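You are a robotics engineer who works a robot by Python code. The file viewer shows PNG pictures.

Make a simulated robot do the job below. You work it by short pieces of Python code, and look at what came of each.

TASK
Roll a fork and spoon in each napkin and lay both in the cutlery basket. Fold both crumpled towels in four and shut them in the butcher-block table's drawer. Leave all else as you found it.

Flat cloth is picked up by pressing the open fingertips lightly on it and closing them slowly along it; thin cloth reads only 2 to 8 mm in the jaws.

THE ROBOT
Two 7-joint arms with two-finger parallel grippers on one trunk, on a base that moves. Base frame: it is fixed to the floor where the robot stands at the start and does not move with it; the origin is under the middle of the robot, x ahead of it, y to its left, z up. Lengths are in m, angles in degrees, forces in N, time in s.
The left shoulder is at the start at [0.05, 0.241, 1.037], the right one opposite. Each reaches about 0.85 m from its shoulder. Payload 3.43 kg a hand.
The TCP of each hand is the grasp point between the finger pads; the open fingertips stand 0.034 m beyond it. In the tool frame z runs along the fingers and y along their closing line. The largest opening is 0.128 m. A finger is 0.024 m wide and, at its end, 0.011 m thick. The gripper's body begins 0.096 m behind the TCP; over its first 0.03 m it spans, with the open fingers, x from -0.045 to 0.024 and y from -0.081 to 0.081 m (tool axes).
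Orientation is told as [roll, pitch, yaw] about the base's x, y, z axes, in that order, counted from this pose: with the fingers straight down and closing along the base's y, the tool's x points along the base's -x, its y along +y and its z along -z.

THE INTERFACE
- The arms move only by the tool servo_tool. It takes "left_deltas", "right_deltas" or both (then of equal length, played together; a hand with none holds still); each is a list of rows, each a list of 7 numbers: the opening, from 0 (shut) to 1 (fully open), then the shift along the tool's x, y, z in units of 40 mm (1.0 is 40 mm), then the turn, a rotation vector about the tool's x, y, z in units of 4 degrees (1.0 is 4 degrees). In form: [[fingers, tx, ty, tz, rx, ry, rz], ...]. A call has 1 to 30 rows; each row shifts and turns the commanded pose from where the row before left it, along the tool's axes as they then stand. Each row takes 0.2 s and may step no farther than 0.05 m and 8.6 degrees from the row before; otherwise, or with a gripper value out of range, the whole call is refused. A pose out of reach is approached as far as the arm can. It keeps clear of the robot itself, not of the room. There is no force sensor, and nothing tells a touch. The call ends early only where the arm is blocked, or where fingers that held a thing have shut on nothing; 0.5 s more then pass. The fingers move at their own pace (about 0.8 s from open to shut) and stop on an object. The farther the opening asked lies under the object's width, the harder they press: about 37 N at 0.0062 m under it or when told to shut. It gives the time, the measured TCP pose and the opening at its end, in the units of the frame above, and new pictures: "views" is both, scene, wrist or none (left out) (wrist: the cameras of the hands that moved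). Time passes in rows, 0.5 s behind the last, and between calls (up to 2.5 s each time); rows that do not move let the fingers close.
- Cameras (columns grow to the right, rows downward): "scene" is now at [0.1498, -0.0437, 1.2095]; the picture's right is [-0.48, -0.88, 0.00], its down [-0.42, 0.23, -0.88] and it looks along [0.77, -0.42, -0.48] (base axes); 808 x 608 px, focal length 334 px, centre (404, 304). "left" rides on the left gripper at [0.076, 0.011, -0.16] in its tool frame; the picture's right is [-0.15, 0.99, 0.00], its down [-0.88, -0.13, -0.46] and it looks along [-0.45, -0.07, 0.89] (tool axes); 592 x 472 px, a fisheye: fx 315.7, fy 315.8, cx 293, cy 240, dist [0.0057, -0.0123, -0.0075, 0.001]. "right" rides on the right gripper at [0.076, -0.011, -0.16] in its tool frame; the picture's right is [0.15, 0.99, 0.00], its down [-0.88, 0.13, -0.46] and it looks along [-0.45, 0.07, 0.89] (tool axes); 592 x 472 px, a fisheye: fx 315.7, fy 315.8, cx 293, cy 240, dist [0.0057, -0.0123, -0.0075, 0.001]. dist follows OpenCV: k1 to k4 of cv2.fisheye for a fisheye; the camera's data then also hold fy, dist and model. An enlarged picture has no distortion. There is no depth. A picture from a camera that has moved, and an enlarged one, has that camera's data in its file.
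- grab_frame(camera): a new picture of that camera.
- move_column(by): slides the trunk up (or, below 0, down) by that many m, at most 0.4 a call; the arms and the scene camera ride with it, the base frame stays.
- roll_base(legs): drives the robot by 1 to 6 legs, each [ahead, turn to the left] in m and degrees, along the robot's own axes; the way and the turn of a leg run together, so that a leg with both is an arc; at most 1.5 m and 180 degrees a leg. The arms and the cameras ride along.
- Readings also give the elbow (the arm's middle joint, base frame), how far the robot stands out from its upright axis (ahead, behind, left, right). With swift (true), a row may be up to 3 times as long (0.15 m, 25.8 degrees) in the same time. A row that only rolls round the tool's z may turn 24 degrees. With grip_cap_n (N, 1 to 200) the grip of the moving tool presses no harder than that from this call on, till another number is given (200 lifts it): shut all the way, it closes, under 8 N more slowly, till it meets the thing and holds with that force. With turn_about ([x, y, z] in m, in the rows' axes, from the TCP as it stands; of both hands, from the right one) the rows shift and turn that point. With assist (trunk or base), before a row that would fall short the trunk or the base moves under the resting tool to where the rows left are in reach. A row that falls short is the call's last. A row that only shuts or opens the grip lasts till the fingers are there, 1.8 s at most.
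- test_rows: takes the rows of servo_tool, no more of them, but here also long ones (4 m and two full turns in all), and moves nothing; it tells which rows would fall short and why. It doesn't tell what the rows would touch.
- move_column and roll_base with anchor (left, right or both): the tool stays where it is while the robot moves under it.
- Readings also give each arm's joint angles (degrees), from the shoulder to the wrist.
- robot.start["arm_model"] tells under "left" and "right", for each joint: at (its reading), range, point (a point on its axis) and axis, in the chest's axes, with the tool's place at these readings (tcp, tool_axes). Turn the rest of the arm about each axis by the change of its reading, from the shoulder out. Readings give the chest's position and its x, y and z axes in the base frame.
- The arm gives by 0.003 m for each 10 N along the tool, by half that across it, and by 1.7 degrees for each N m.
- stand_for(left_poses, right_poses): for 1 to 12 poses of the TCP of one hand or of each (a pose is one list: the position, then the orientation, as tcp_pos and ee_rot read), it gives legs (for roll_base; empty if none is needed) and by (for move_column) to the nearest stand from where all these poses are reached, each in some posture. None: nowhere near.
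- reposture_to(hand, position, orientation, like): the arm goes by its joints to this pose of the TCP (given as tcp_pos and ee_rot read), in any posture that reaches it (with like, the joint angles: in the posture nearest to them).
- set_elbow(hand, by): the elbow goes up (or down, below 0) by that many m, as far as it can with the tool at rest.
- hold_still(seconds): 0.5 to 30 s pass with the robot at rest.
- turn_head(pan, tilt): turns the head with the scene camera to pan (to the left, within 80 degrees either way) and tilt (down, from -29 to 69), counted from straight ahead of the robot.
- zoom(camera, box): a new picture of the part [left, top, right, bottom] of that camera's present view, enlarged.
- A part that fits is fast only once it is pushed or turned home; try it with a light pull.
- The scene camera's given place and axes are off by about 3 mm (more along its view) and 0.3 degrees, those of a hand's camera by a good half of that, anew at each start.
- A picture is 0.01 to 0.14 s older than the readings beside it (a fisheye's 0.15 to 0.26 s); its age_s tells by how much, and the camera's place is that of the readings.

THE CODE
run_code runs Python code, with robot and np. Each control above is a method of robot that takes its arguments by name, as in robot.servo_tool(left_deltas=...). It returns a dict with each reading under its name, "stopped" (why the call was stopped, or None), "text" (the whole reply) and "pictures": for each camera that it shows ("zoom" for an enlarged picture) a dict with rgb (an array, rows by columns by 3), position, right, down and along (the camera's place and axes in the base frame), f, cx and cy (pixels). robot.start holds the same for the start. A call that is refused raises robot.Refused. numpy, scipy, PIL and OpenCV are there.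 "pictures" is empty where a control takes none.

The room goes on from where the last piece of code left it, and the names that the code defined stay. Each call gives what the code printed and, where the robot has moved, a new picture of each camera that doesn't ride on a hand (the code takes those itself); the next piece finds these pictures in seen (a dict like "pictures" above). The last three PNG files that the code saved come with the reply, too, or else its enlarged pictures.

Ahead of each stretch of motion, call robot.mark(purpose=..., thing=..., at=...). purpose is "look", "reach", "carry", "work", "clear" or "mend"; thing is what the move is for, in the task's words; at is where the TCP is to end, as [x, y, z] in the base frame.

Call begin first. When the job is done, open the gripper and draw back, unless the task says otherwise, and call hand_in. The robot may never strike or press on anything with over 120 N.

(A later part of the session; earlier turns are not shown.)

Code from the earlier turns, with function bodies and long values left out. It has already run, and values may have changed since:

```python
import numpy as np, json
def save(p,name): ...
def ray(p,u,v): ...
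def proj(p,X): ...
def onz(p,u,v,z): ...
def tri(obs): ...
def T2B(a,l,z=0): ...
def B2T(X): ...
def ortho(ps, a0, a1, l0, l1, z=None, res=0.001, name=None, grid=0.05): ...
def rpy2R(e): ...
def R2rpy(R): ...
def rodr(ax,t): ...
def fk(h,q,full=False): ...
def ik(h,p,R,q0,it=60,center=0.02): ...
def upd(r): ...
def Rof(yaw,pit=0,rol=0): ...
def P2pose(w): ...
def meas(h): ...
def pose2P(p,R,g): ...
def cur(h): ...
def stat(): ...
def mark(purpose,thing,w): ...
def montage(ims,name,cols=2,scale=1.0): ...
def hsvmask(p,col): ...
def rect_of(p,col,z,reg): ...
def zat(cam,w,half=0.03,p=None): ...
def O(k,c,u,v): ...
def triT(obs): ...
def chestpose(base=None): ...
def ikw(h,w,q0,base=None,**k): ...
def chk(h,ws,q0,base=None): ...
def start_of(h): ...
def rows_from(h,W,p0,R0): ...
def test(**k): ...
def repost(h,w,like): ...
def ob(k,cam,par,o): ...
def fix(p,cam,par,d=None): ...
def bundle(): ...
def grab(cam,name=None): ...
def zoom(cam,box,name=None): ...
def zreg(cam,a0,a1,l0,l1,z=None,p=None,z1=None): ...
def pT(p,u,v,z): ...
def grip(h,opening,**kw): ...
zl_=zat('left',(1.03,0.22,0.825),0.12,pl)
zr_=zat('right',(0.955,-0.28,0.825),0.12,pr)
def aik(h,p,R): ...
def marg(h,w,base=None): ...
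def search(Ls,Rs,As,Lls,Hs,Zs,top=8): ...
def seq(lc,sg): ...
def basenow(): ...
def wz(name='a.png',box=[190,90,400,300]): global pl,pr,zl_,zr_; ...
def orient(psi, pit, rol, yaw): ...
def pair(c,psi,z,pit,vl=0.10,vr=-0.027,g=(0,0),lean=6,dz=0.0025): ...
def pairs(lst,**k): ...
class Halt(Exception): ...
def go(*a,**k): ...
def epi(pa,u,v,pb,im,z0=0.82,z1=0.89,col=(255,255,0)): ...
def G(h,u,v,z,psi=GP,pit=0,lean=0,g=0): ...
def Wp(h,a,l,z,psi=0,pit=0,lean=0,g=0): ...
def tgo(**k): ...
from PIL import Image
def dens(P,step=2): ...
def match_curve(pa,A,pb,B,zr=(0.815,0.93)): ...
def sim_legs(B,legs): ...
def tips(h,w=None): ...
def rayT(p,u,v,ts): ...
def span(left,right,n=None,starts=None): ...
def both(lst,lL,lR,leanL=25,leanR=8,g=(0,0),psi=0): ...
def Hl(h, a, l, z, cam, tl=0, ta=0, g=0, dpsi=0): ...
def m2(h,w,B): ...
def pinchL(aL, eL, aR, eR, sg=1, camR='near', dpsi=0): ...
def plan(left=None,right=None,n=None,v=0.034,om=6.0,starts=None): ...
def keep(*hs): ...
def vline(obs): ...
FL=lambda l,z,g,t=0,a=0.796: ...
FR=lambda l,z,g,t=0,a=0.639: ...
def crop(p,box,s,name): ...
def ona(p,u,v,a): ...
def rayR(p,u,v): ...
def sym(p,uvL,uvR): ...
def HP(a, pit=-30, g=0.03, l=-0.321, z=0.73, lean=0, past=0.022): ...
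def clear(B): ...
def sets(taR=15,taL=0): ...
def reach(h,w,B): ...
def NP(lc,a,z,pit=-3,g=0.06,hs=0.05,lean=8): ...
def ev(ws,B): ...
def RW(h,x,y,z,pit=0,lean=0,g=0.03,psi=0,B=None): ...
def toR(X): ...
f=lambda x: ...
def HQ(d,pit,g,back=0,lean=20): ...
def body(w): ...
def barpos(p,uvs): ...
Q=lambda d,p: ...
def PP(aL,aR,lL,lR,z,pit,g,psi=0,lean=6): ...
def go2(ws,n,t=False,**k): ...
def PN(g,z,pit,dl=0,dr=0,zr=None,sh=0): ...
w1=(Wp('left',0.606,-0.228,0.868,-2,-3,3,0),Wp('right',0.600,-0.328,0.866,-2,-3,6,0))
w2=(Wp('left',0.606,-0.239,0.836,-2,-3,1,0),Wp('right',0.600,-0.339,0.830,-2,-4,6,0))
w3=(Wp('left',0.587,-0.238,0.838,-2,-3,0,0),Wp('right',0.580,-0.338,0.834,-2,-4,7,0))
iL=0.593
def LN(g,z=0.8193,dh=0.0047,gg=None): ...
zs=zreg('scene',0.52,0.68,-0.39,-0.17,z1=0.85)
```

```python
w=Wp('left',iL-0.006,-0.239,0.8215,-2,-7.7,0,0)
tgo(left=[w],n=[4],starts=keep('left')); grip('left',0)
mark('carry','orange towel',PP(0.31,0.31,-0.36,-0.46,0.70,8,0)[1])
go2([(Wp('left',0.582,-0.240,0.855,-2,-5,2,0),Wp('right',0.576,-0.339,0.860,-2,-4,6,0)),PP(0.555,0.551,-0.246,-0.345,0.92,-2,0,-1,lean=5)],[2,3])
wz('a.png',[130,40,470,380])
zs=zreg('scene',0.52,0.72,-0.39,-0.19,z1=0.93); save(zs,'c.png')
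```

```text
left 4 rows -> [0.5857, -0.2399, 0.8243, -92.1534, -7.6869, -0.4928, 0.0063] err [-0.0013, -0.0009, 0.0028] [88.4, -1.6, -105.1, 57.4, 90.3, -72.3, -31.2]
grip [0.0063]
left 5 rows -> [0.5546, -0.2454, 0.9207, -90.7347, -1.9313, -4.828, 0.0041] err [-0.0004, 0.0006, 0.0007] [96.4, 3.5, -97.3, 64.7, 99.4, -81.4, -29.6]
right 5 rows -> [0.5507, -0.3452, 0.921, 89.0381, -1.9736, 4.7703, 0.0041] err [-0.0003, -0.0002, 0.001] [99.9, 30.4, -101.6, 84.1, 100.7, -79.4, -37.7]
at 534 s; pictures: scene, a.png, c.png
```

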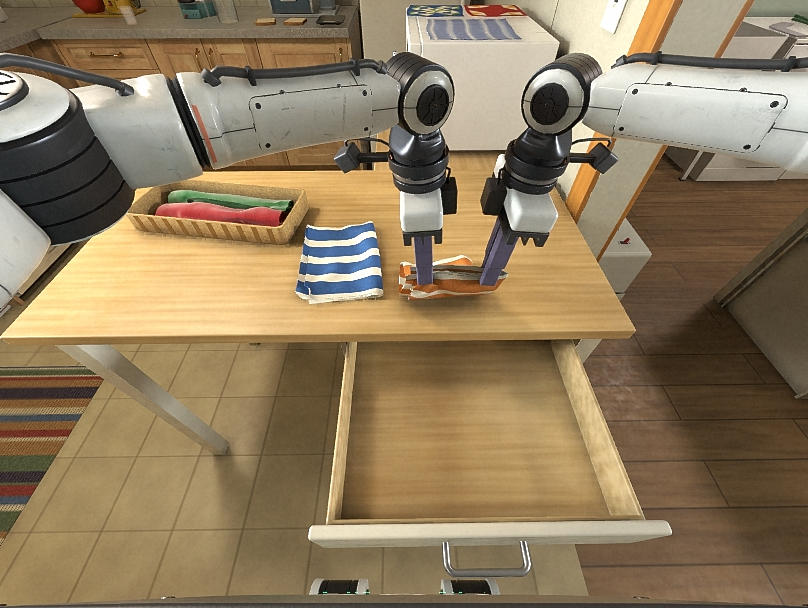

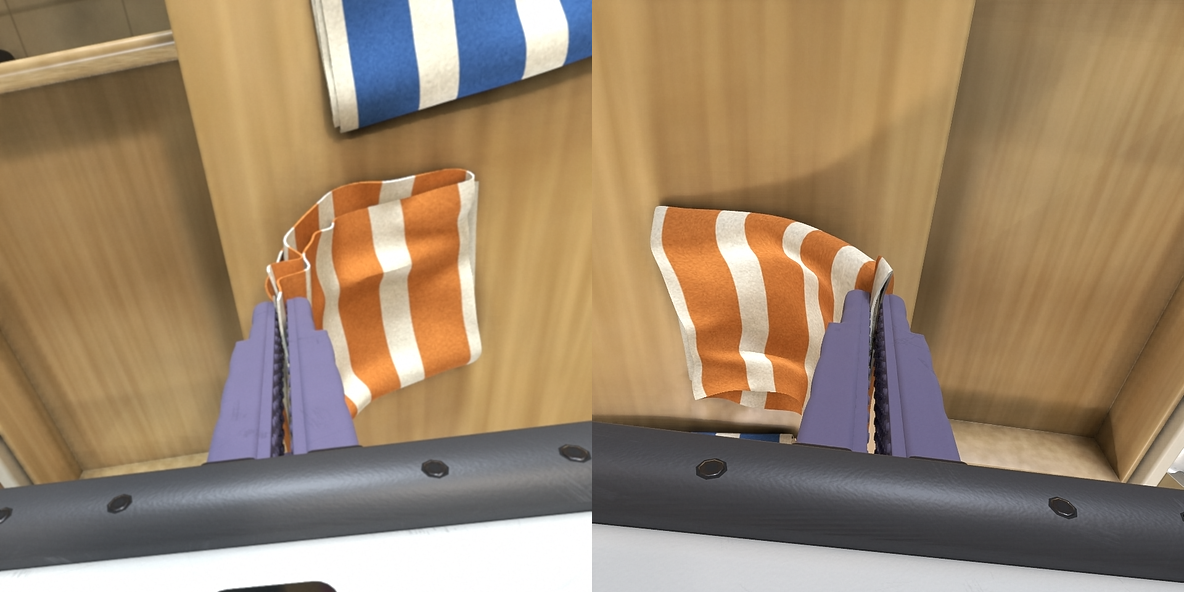

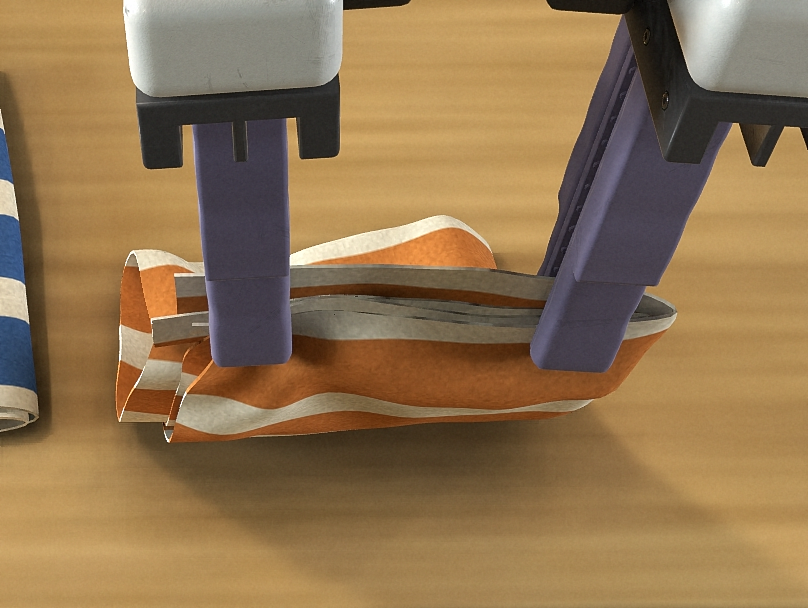

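```python
def CO(a,l,z,pit=0,g=0): return PP(a,a,l+0.0495,l-0.0495,z,pit,g,0,lean=5)
ws=[CO(0.525,-0.305,0.985,-1),CO(0.503,-0.335,1.022),CO(0.500,-0.400,1.00),CO(0.508,-0.417,0.915)]
mark('carry','orange towel',CO(0.31,-0.417,0.70,8)[1])
go2(ws+[CO(0.41,-0.417,0.80,4),CO(0.30,-0.417,0.703,8),CO(0.275,-0.417,0.705,8,0.016)],[3,3,4,4,4,4,1],t=True)
go2(ws,[3,3,4,5])
wz('a.png',[130,40,470,380])
zs=zreg('scene',0.45,0.56,-0.53,-0.30,z=0.69,z1=0.93); save(zs,'c.png')
```

```text
23 rows: every row is in reach
left 15 rows -> [0.5074, -0.3679, 0.915, -89.6818, -0.2264, -4.8989, 0.0041] err [-0.0006, -0.0004, 0.0] [94.5, -17.6, -96.0, 47.1, 100.1, -83.0, -24.8]
right 15 rows -> [0.5076, -0.4666, 0.9159, 89.9079, 0.0921, 4.7002, 0.0041] err [-0.0004, -0.0001, 0.0009] [100.9, 50.6, -102.9, 95.0, 100.1, -81.9, -47.8]
at 539 s; pictures: scene, a.png, c.png
```

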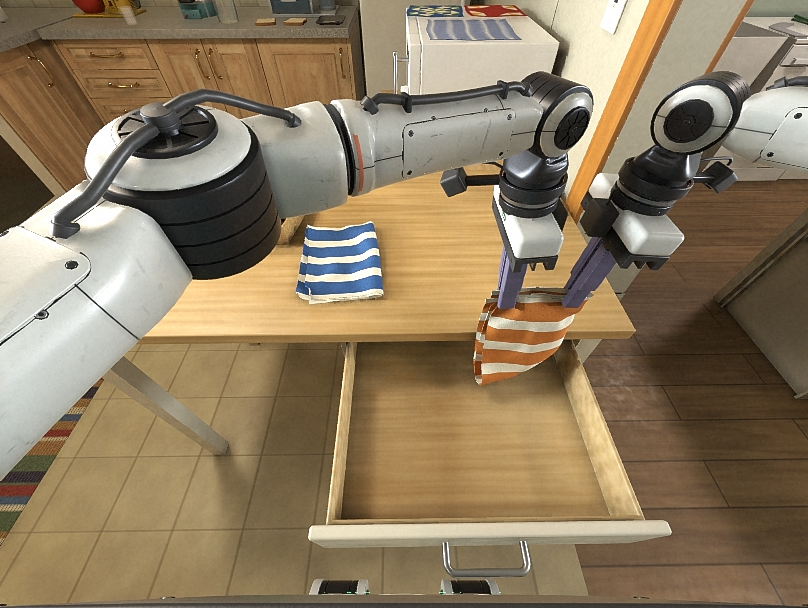

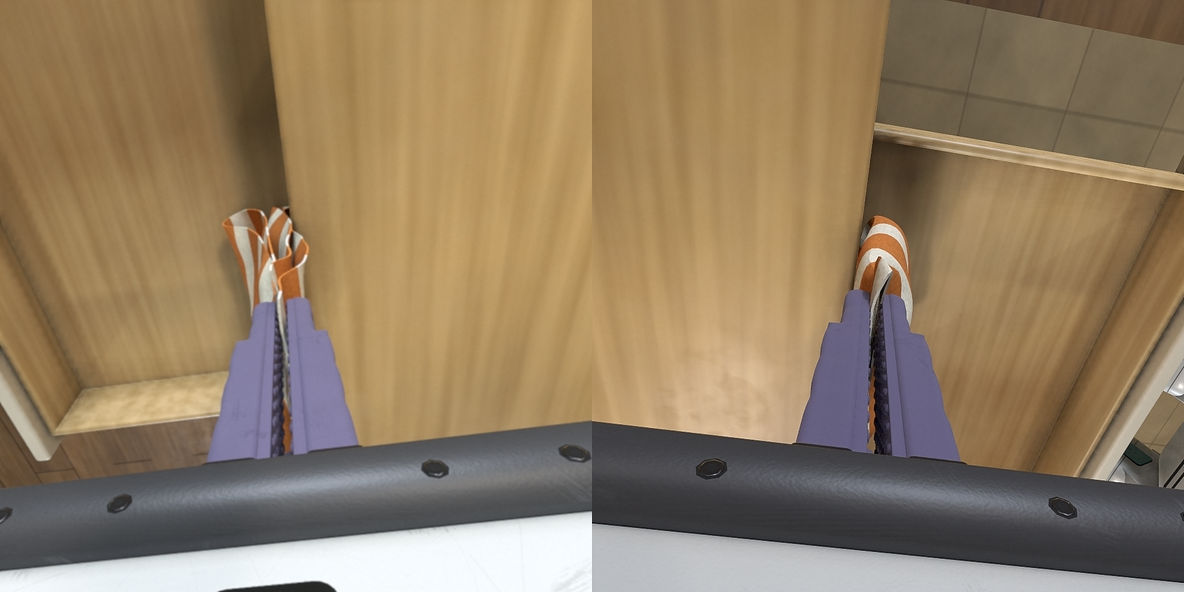

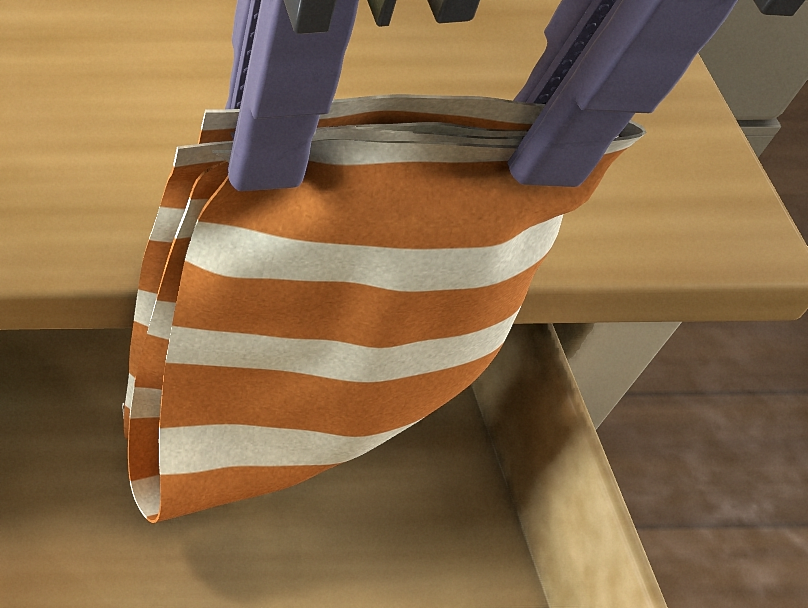

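```python
print('lower-left corner',triT([(zs,153,520),(zl_,225,224)]))
print('upper-left corner?',triT([(zs,126,435),(zl_,272,210)]))
zq=zoom('left',[240,130,330,220]); zq2=zoom('right',[250,130,340,220]); montage([zq,zq2],'a.png')
```

```text
lower-left corner ([0.4617, -0.3541, 0.7308], [0.0012, 0.0012])
upper-left corner? ([0.5043, -0.3488, 0.7294], [0.0011, 0.0011])
at 539 s; pictures: a.png
```

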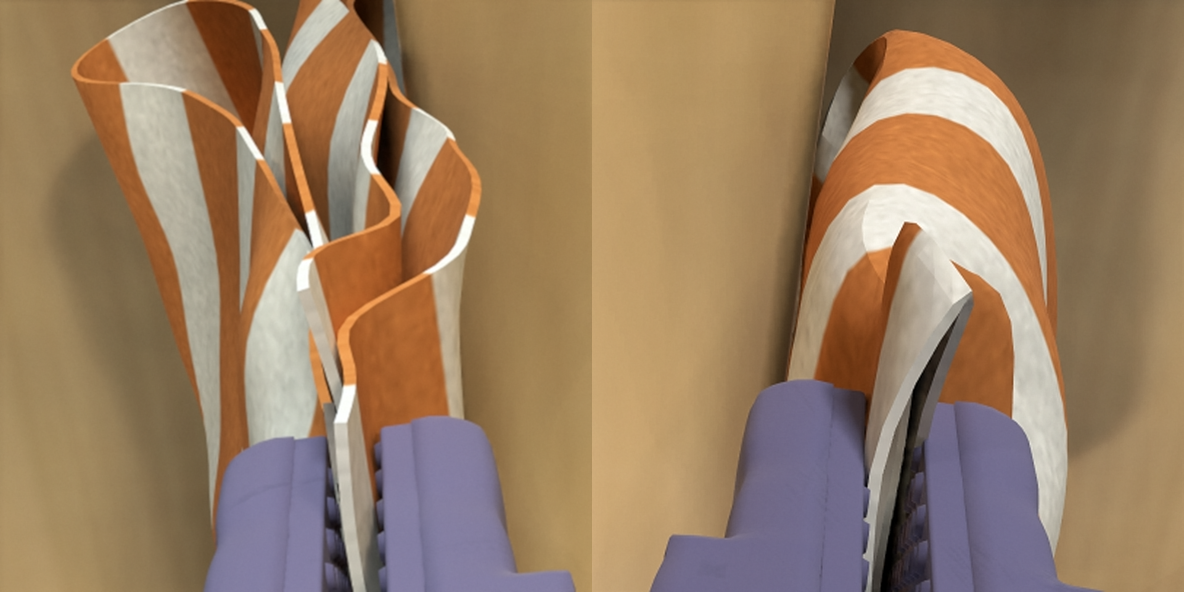

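```python
def CO2(aL,aR,l,z,pit=0,g=0,psi=0): return PP(aL,aR,l+0.0495,l-0.0495,z,pit,g,psi,lean=5)
ws=[CO2(0.513,0.505,-0.417,0.882,0,0,-4),CO2(0.490,0.486,-0.417,0.869,0,0,-3),CO2(0.435,0.435,-0.417,0.858,0,0,0),CO2(0.405,0.405,-0.417,0.836,2,0,0)]
mark('carry','orange towel',CO(0.28,-0.417,0.703,8)[1])
go2(ws,[3,2,3,2])
wz('a.png',[130,40,470,380])
zs=zreg('scene',0.38,0.54,-0.53,-0.30,z=0.69,z1=0.85); save(zs,'c.png')
```

```text
Traceback (most recent call last):
  File "code251", line 4, in <module>
    go2(ws,[3,2,3,2])
    ~~~^^^^^^^^^^^^^^
  File "code236", line 6, in go2
    return f(left=[w[0] for w in ws],right=[w[1] for w in ws],n=n,starts=k.pop('starts',None) or keep(),**k)
  File "code83", line 7, in tgo
    if 'every row is in reach' not in t: raise Halt(t)
                                         ^^^^^^^^^^^^^
Halt: left hand would fall short: row 1, 2, 3 (row 1: the arm would meet the robot's body; short by 0.006 m and 1.0 degrees; another posture of the arm reaches the last pose; with assist the robot looks for a place from which the rows are in reach)
at 539 s; pictures: scene
```

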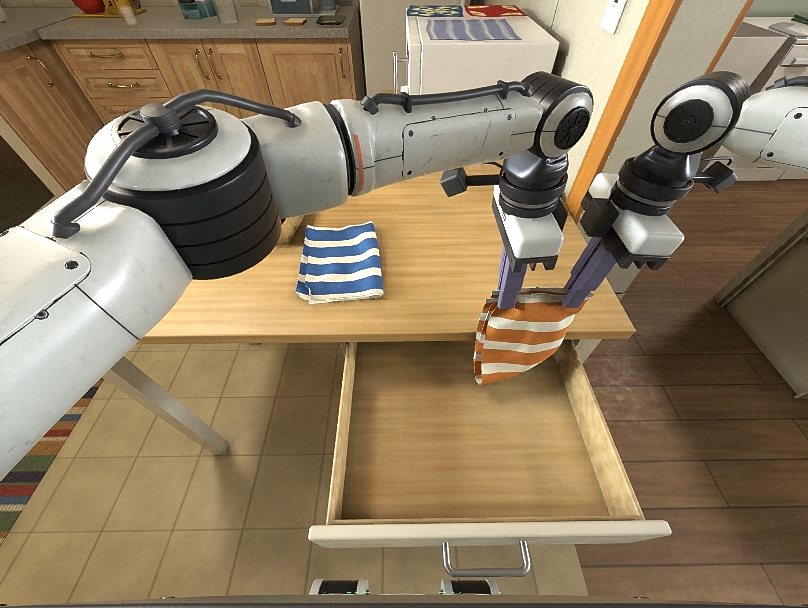

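```python
def CO2(aL,aR,l,z,pit=0,g=0,psi=0,ll=9): return Wp('left',aL,l+0.0495,z,psi,pit,ll,g),Wp('right',aR,l-0.0495,z,psi,pit,5,g)
ws=[CO2(0.513,0.505,-0.415,0.882,-2,0,-3),CO2(0.490,0.486,-0.415,0.869,-1,0,-2),CO2(0.435,0.435,-0.415,0.858,0,0,0,8),CO2(0.405,0.405,-0.415,0.836,2,0,0,7)]
go2(ws,[3,2,3,2])
wz('a.png',[130,40,470,380])
zs=zreg('scene',0.38,0.54,-0.53,-0.30,z=0.69,z1=0.85); save(zs,'c.png')
```

```text
left 10 rows -> [0.4046, -0.3655, 0.8355, -89.94, 1.9783, -6.9062, 0.0041] err [-0.0004, -0.0, -0.0005] [89.7, -10.2, -103.5, 75.8, 95.6, -70.1, -4.1]
right 10 rows -> [0.4044, -0.4648, 0.8363, 89.7702, 1.973, 4.9109, 0.0041] err [-0.0006, -0.0003, 0.0003] [94.1, 61.6, -108.9, 116.6, 89.6, -72.7, -36.5]
at 541 s; pictures: scene, a.png, c.png
```

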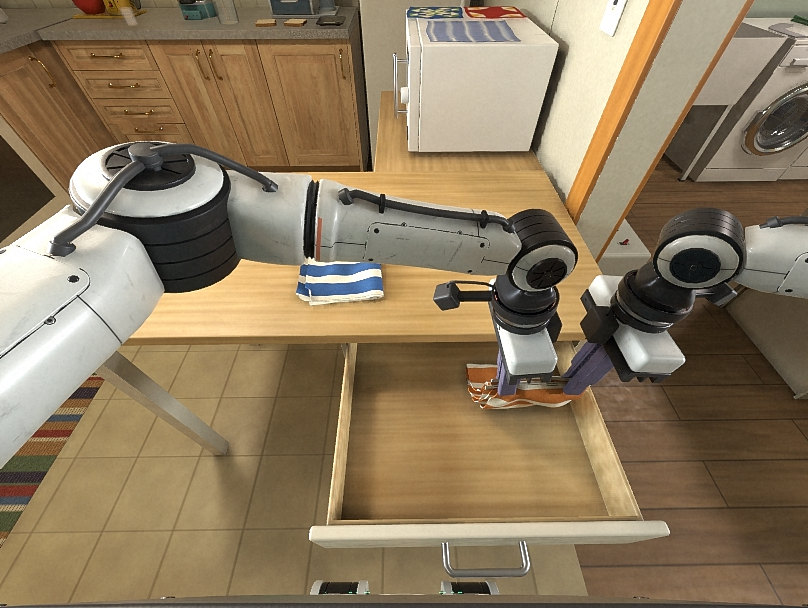

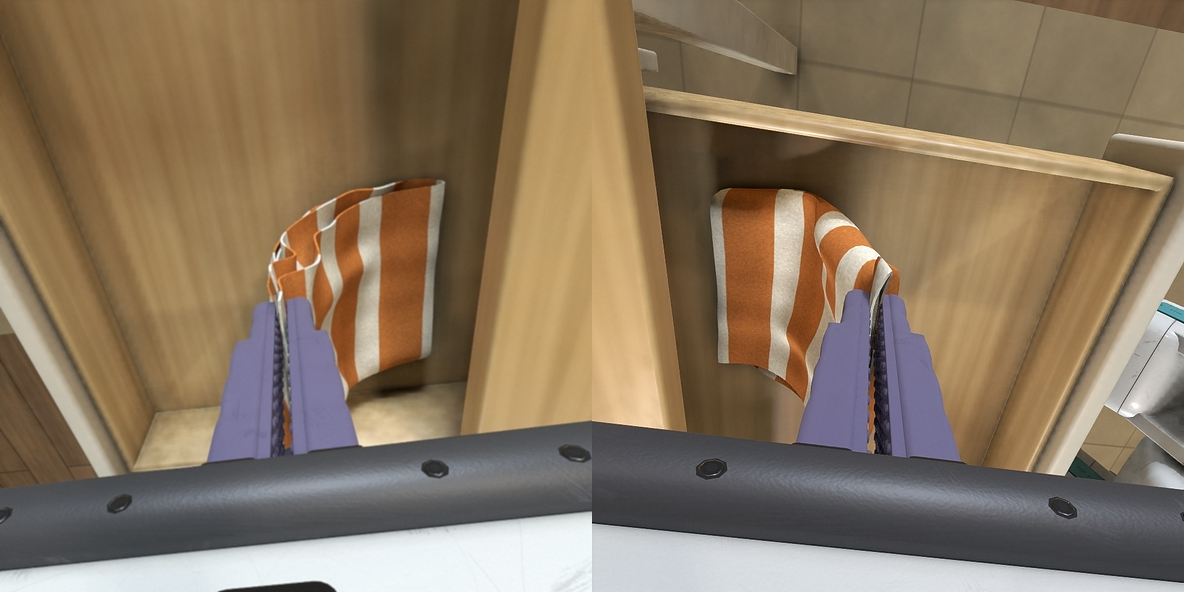

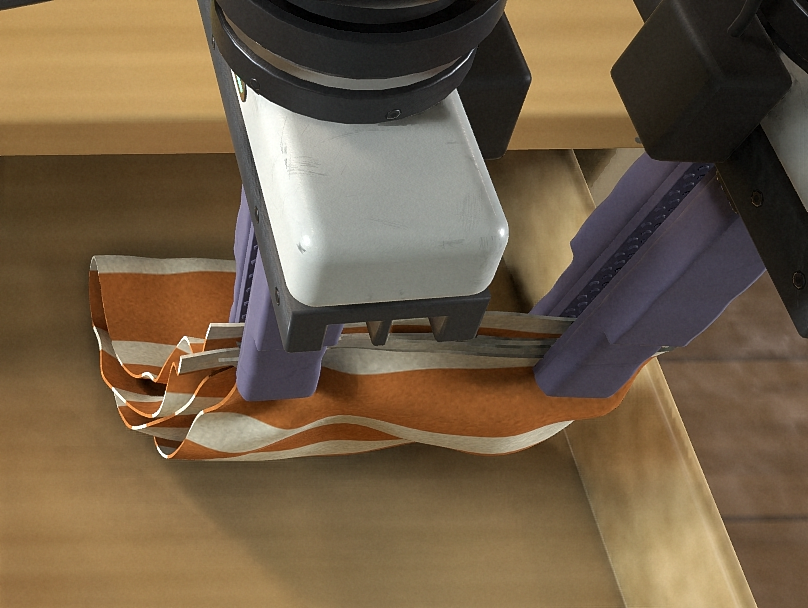

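```python
zq=zoom('left',[275,130,395,230]); zq2=zoom('scene',[455,355,525,415]); save(zq,'a.png'); save(zq2,'b.png')
print(triT([(zs,93,258),(zl_,443,181)]), pT(zr_,722-592,190,0.705))
```

```text
([0.5214, -0.3382, 0.7064], [0.0005, 0.0005]) [ 0.5119 -0.485   0.705 ]
at 541 s; pictures: a.png, b.png
```

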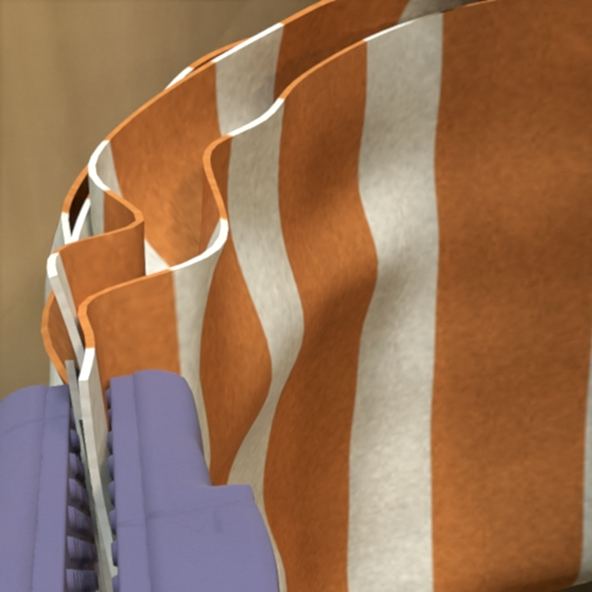

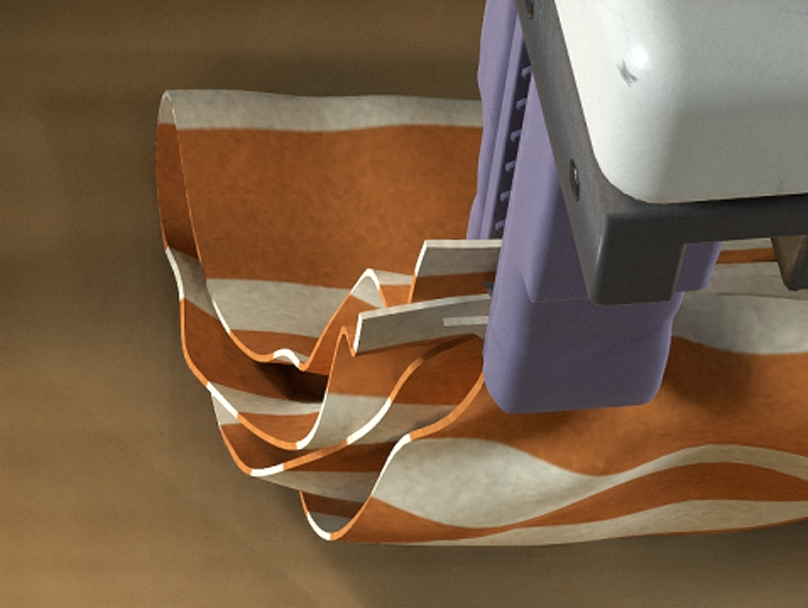

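```python
ws=[CO2(0.352,0.352,-0.415,0.772,4,0,0,6),CO2(0.317,0.315,-0.415,0.725,4,0,0,5),CO2(0.304,0.302,-0.415,0.706,4,0,0,5)]
mark('carry','orange towel',ws[-1][1])
go2(ws,[4,3,2])
wz('a.png',[130,40,470,380])
zs=zreg('scene',0.26,0.54,-0.53,-0.30,z=0.69,z1=0.72); save(zs,'c.png')
```

```text
left 9 rows -> [0.3032, -0.3658, 0.7069, -89.7246, 3.7625, -4.9288, 0.0041] err [-0.0008, -0.0003, 0.0009] [77.2, -15.9, -115.5, 80.3, 83.8, -61.1, 10.7]
right 9 rows -> [0.3019, -0.463, 0.7088, 89.74, 3.8624, 5.0291, 0.0041] err [-0.0001, 0.0015, 0.0028] [76.4, 64.8, -117.5, 124.4, 66.3, -58.9, -24.8]
at 544 s; pictures: scene, a.png, c.png
```

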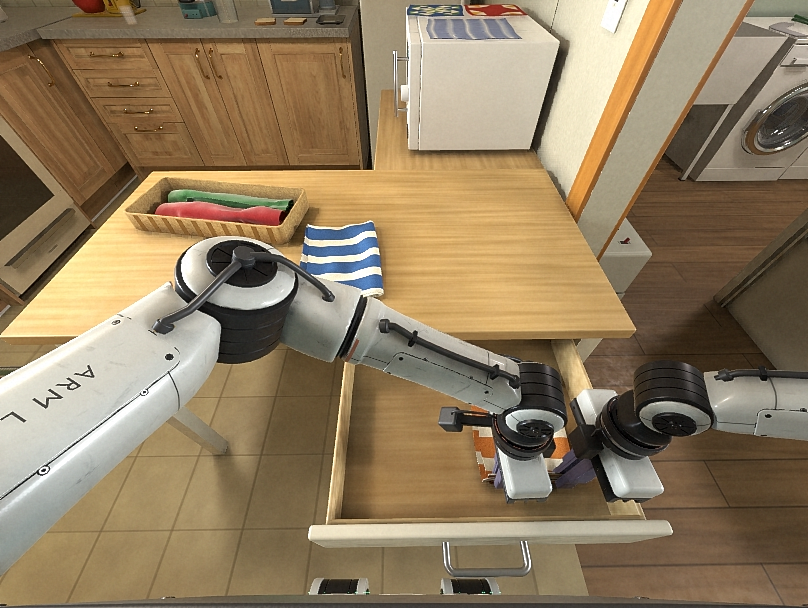

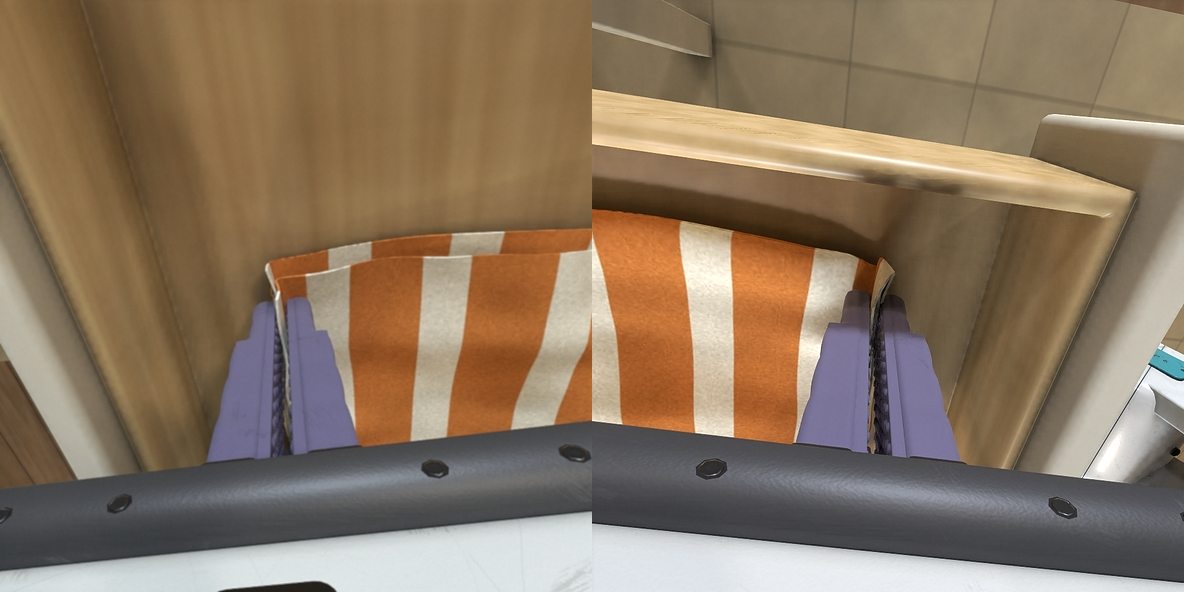

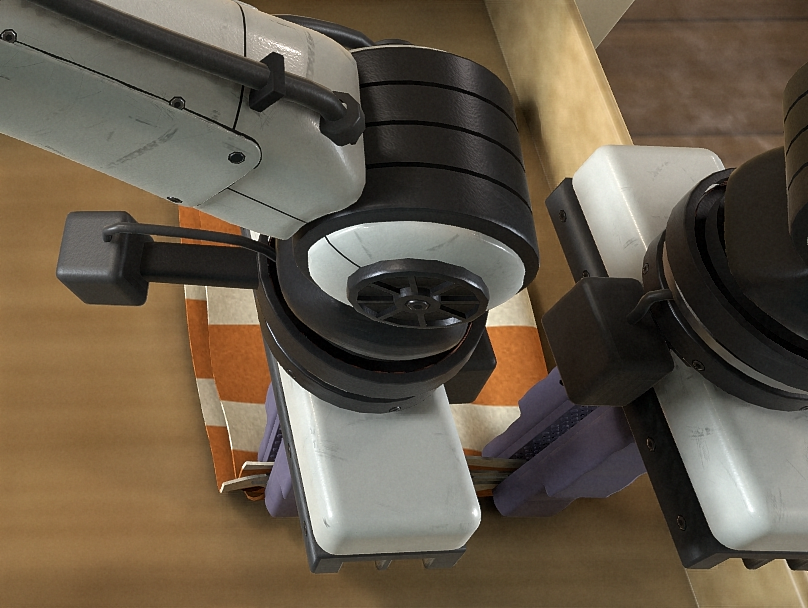

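```python
ws=[CO2(0.293,0.291,-0.415,0.710,5,0.026,0,5),CO2(0.283,0.282,-0.415,0.714,6,0.022,0,5),CO2(0.278,0.278,-0.415,0.728,7,0.014,0,5),CO2(0.282,0.282,-0.415,0.76,7,0.014,0,6)]
mark('clear','orange towel',ws[-1][1])
go2(ws[:1],[4])
wz('b.png',[170,70,430,330])
go2(ws[1:],[2,2,2])
wz('a.png',[130,40,470,380])
zs=zreg('scene',0.25,0.54,-0.53,-0.30,z=0.69,z1=0.72); save(zs,'c.png')
```

```text
left 4 rows -> [0.2923, -0.3654, 0.7096, -89.7195, 4.9588, -4.8426, 0.0261] err [-0.0007, 0.0001, -0.0004] [77.1, -15.7, -115.0, 81.6, 84.2, -61.5, 11.5]
right 4 rows -> [0.2903, -0.4643, 0.7104, 89.7455, 4.9574, 5.1414, 0.0261] err [-0.0007, 0.0002, 0.0004] [76.2, 65.9, -117.7, 125.7, 66.7, -59.4, -25.0]
left 6 rows -> [0.2816, -0.3654, 0.7602, -89.9008, 6.8544, -5.8539, 0.014] err [-0.0004, 0.0001, 0.0002] [81.6, -13.0, -109.1, 88.3, 87.6, -65.4, 13.1]
right 6 rows -> [0.2805, -0.4641, 0.761, 90.0043, 6.874, 5.0358, 0.0122] err [-0.0015, 0.0004, 0.001] [83.7, 70.0, -116.2, 131.9, 74.8, -66.6, -26.7]
at 546 s; pictures: scene, b.png, a.png, c.png
```

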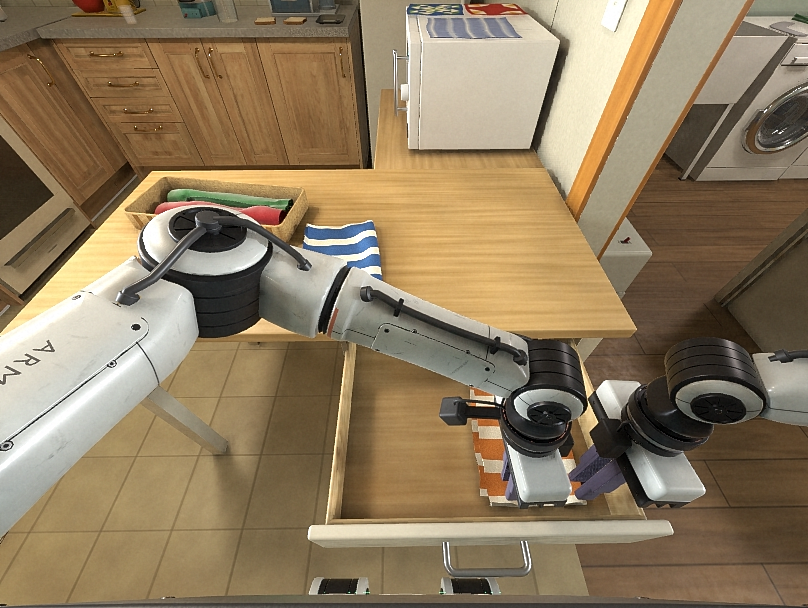

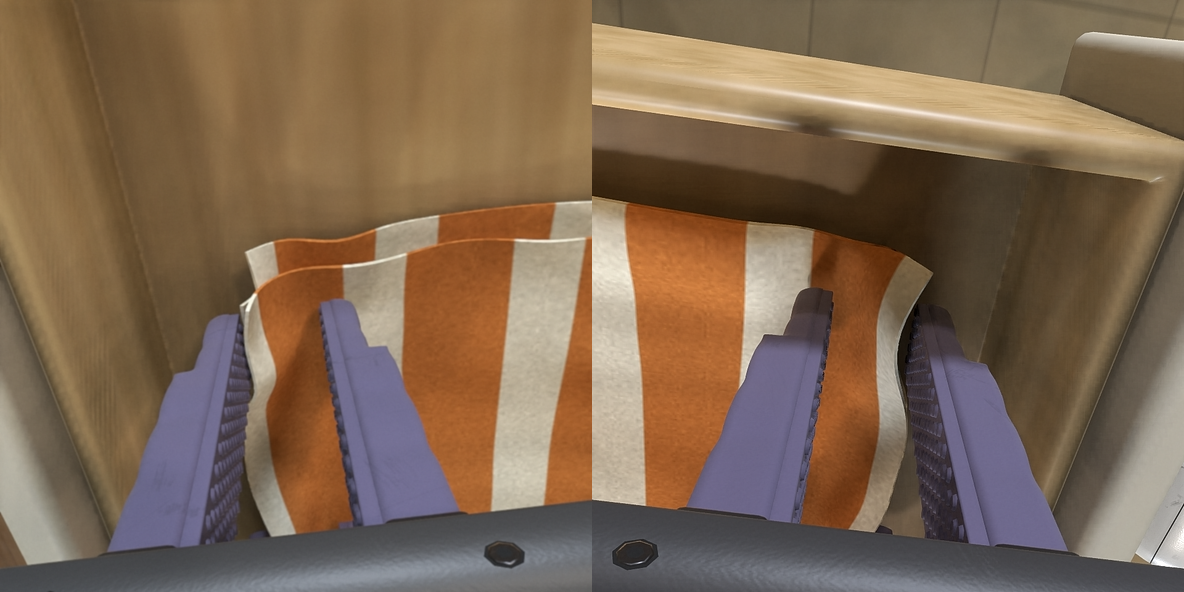

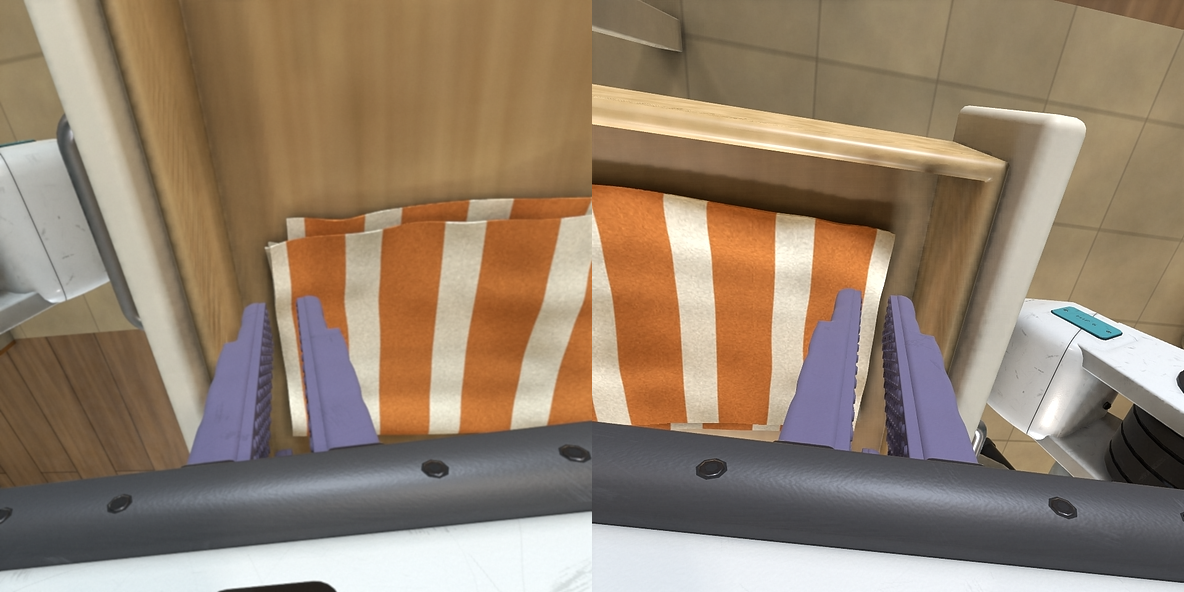

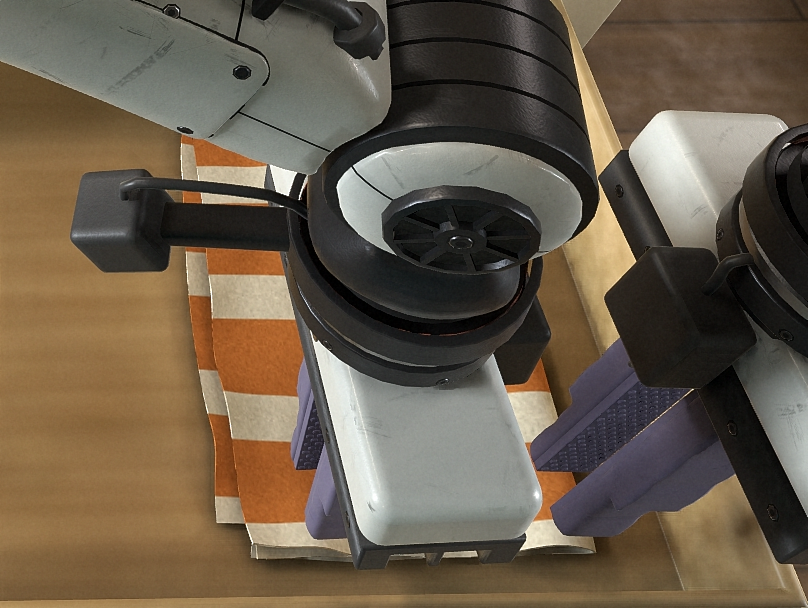

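```python
iL,iR=0.629,0.637; lL,lR=-0.047,-0.146
def BN(g,z,dh=0.0047,gg=None,zr=None):
    p=-np.degrees(np.arcsin(dh/(g+0.011))); gg=g if gg is None else gg
    return Wp('left',iL-g/2,lL,z,5,p,0.5,gg),Wp('right',iR-g/2,lR,zr or z,5,p,3.5,gg)
B=basenow(); print(B)
for hd in (B[2],4,8):
    B2=(B[0],B[1],hd,B[3]); print(hd,ev([BN(0.056,0.82),BN(0.02,0.82),BN(0.02,0.86),CO(0.505,-0.15,1.02),CO(0.51,-0.215,0.88),CO(0.28,-0.215,0.71,6)],B2),reach('right',BN(0.02,0.82)[1],B2).round(3))
go2([CO2(0.33,0.33,-0.37,0.85,4,0.03),CO2(0.48,0.48,-0.22,0.89,0,0.05),BN(0.056,0.86),BN(0.056,0.82),BN(0.02,0.82),BN(0.02,0.86)],[3,5,5,1,1,1],t=True)
```

```text
(np.float64(0.021653249218473915), np.float64(-0.20478317020273581), np.float64(-0.6999999999999993), np.float64(1.1689))
-0.6999999999999993 ([41, 44, 41, 33, 41, 18], [8, 11, 12, 32, 40, 18]) 0.596
4 ([40, 41, 41, 34, 36, 19], [20, 21, 22, 35, 41, 16]) 0.576
8 ([34, 34, 35, 34, 31, 19], [28, 29, 30, 35, 39, 14]) 0.56
16 rows: every row is in reach
at 546 s; pictures: scene
```

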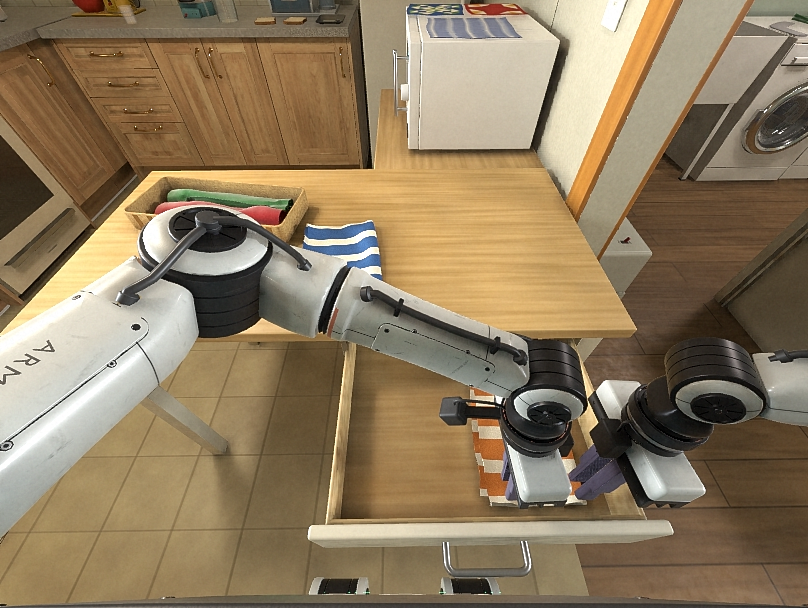

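```python
mark('reach','blue towel',BN(0.056,0.855)[1])
go2([CO2(0.33,0.33,-0.37,0.835,4,0.025,0,6),CO2(0.48,0.485,-0.22,0.88,0,0.045,2,4),BN(0.056,0.855)],[3,6,6])
wz('a.png',[130,40,470,380])
oL=ortho(zl_,0.56,0.69,-0.11,0.03,z=0.825,res=0.00025,grid=0.01); oR=ortho(zr_,0.56,0.69,-0.20,-0.06,z=0.825,res=0.00025,grid=0.01)
Image.fromarray(np.hstack([oL,oR])).save('o.png')
zo=zreg('scene',0.25,0.54,-0.53,-0.28,z=0.69,z1=0.72); ortho(zo,0.24,0.54,-0.54,-0.28,z=0.70,res=0.0005,name='c.png')
```

```text
left 15 rows -> [0.5999, -0.0475, 0.8546, -85.1774, -3.8285, -0.1794, 0.0562] err [-0.0011, -0.0005, -0.0004] [92.5, 26.4, -103.0, 72.5, 93.0, -76.7, -38.5]
right 15 rows -> [0.6083, -0.1453, 0.8551, 94.8811, -3.2821, 3.7997, 0.0562] err [-0.0007, 0.0007, 0.0001] [87.6, -13.6, -98.0, 31.7, 95.5, -79.0, -50.5]
at 550 s; pictures: scene, a.png, o.png, c.png
```

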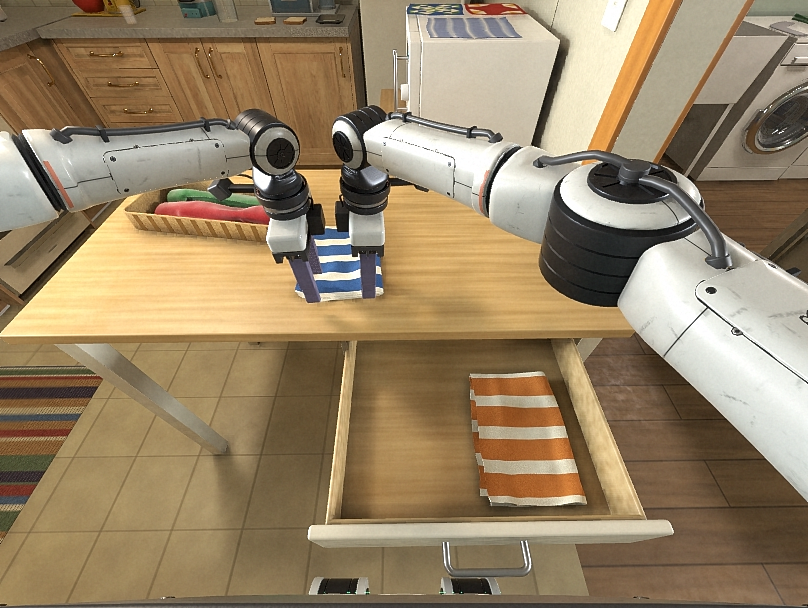

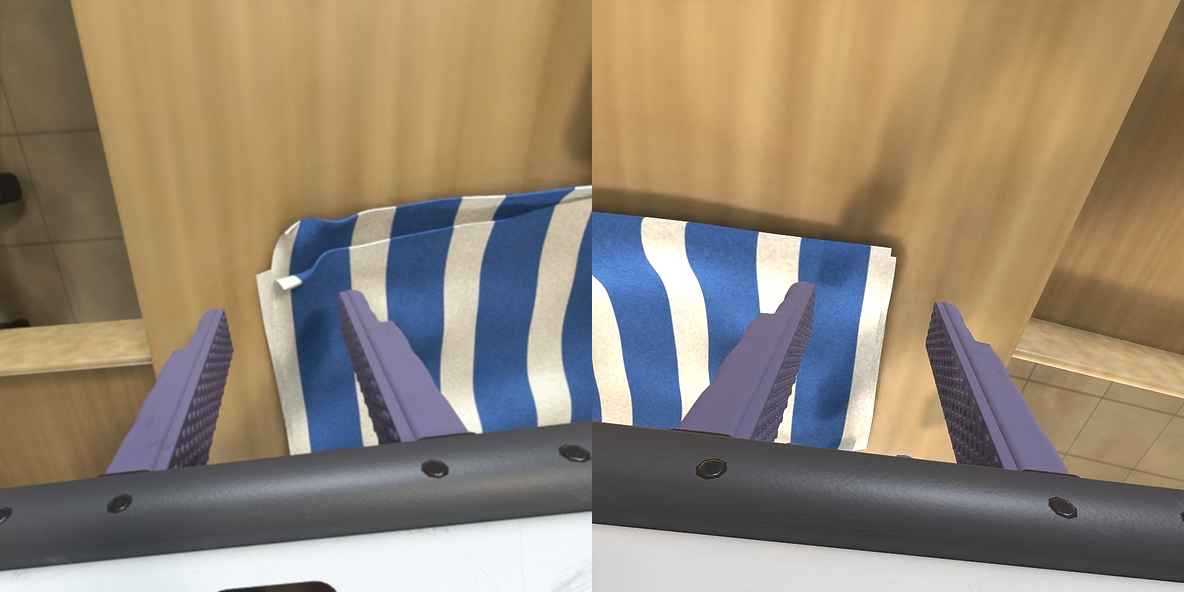

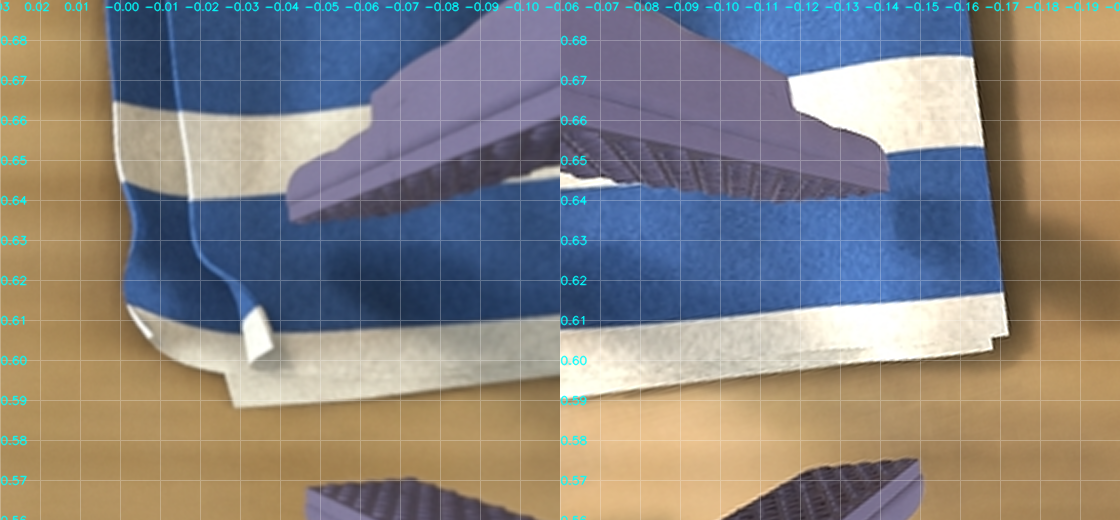

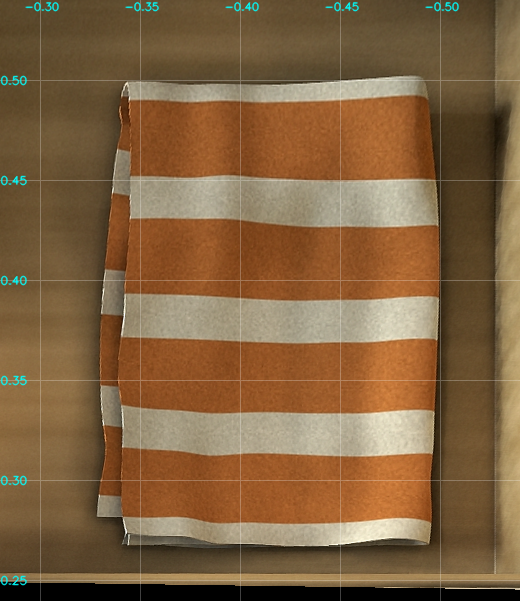

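```python
iL,iR=0.628,0.637; lL,lR=-0.048,-0.146
mark('reach','blue towel',BN(0.01,0.822)[1])
go2([BN(0.054,0.830),BN(0.054,0.8193,zr=0.8199)],[2,3])
print(tips('left'),tips('right'))
go2([BN(0.039,0.8193,zr=0.8199),BN(0.024,0.8193,zr=0.8199)],[4,4])
print(tips('left'),tips('right'))
wz('a.png',[170,70,430,330])
zs=zreg('scene',0.56,0.68,-0.19,0.02); save(zs,'b.png')
```

```text
left 5 rows -> [0.6, -0.0481, 0.8228, -85.1837, -4.1191, -0.0548, 0.0533] err [-0.001, -0.0001, 0.0035] [90.3, 25.5, -105.3, 71.3, 92.3, -73.0, -38.5]
right 5 rows -> [0.61, -0.1465, 0.8234, 94.7545, -3.6882, 3.8272, 0.0529] err [-0.0, -0.0005, 0.0035] [84.1, -14.9, -98.5, 28.6, 93.8, -76.5, -52.1]
{(1, 1): [0.6255, -0.0339, 0.8246], (1, -1): [0.6275, -0.0578, 0.8248], (-1, 1): [0.5725, -0.0384, 0.8208], (-1, -1): [0.5745, -0.0623, 0.821]} {(1, 1): [0.5847, -0.1607, 0.8209], (1, -1): [0.5826, -0.1368, 0.8223], (-1, 1): [0.6373, -0.1563, 0.8246], (-1, -1): [0.6352, -0.1324, 0.826]}
left 8 rows -> [0.6126, -0.0484, 0.8231, -84.892, -7.6054, 0.2787, 0.0232] err [-0.0034, -0.0004, 0.0038] [90.1, 25.5, -105.6, 72.0, 89.1, -70.4, -36.5]
right 8 rows -> [0.6221, -0.1459, 0.8236, 95.0606, -6.9757, 3.8585, 0.0227] err [-0.0029, 0.0001, 0.0037] [84.7, -14.5, -101.5, 30.0, 94.2, -72.9, -51.1]
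{(1, 1): [0.623, -0.0354, 0.8245], (1, -1): [0.6252, -0.0593, 0.8247], (-1, 1): [0.6001, -0.0375, 0.8215], (-1, -1): [0.6023, -0.0614, 0.8216]} {(1, 1): [0.612, -0.1588, 0.8215], (1, -1): [0.6097, -0.135, 0.8229], (-1, 1): [0.6344, -0.1568, 0.8244], (-1, -1): [0.6321, -0.133, 0.8257]}
at 553 s; pictures: scene, a.png, b.png
```

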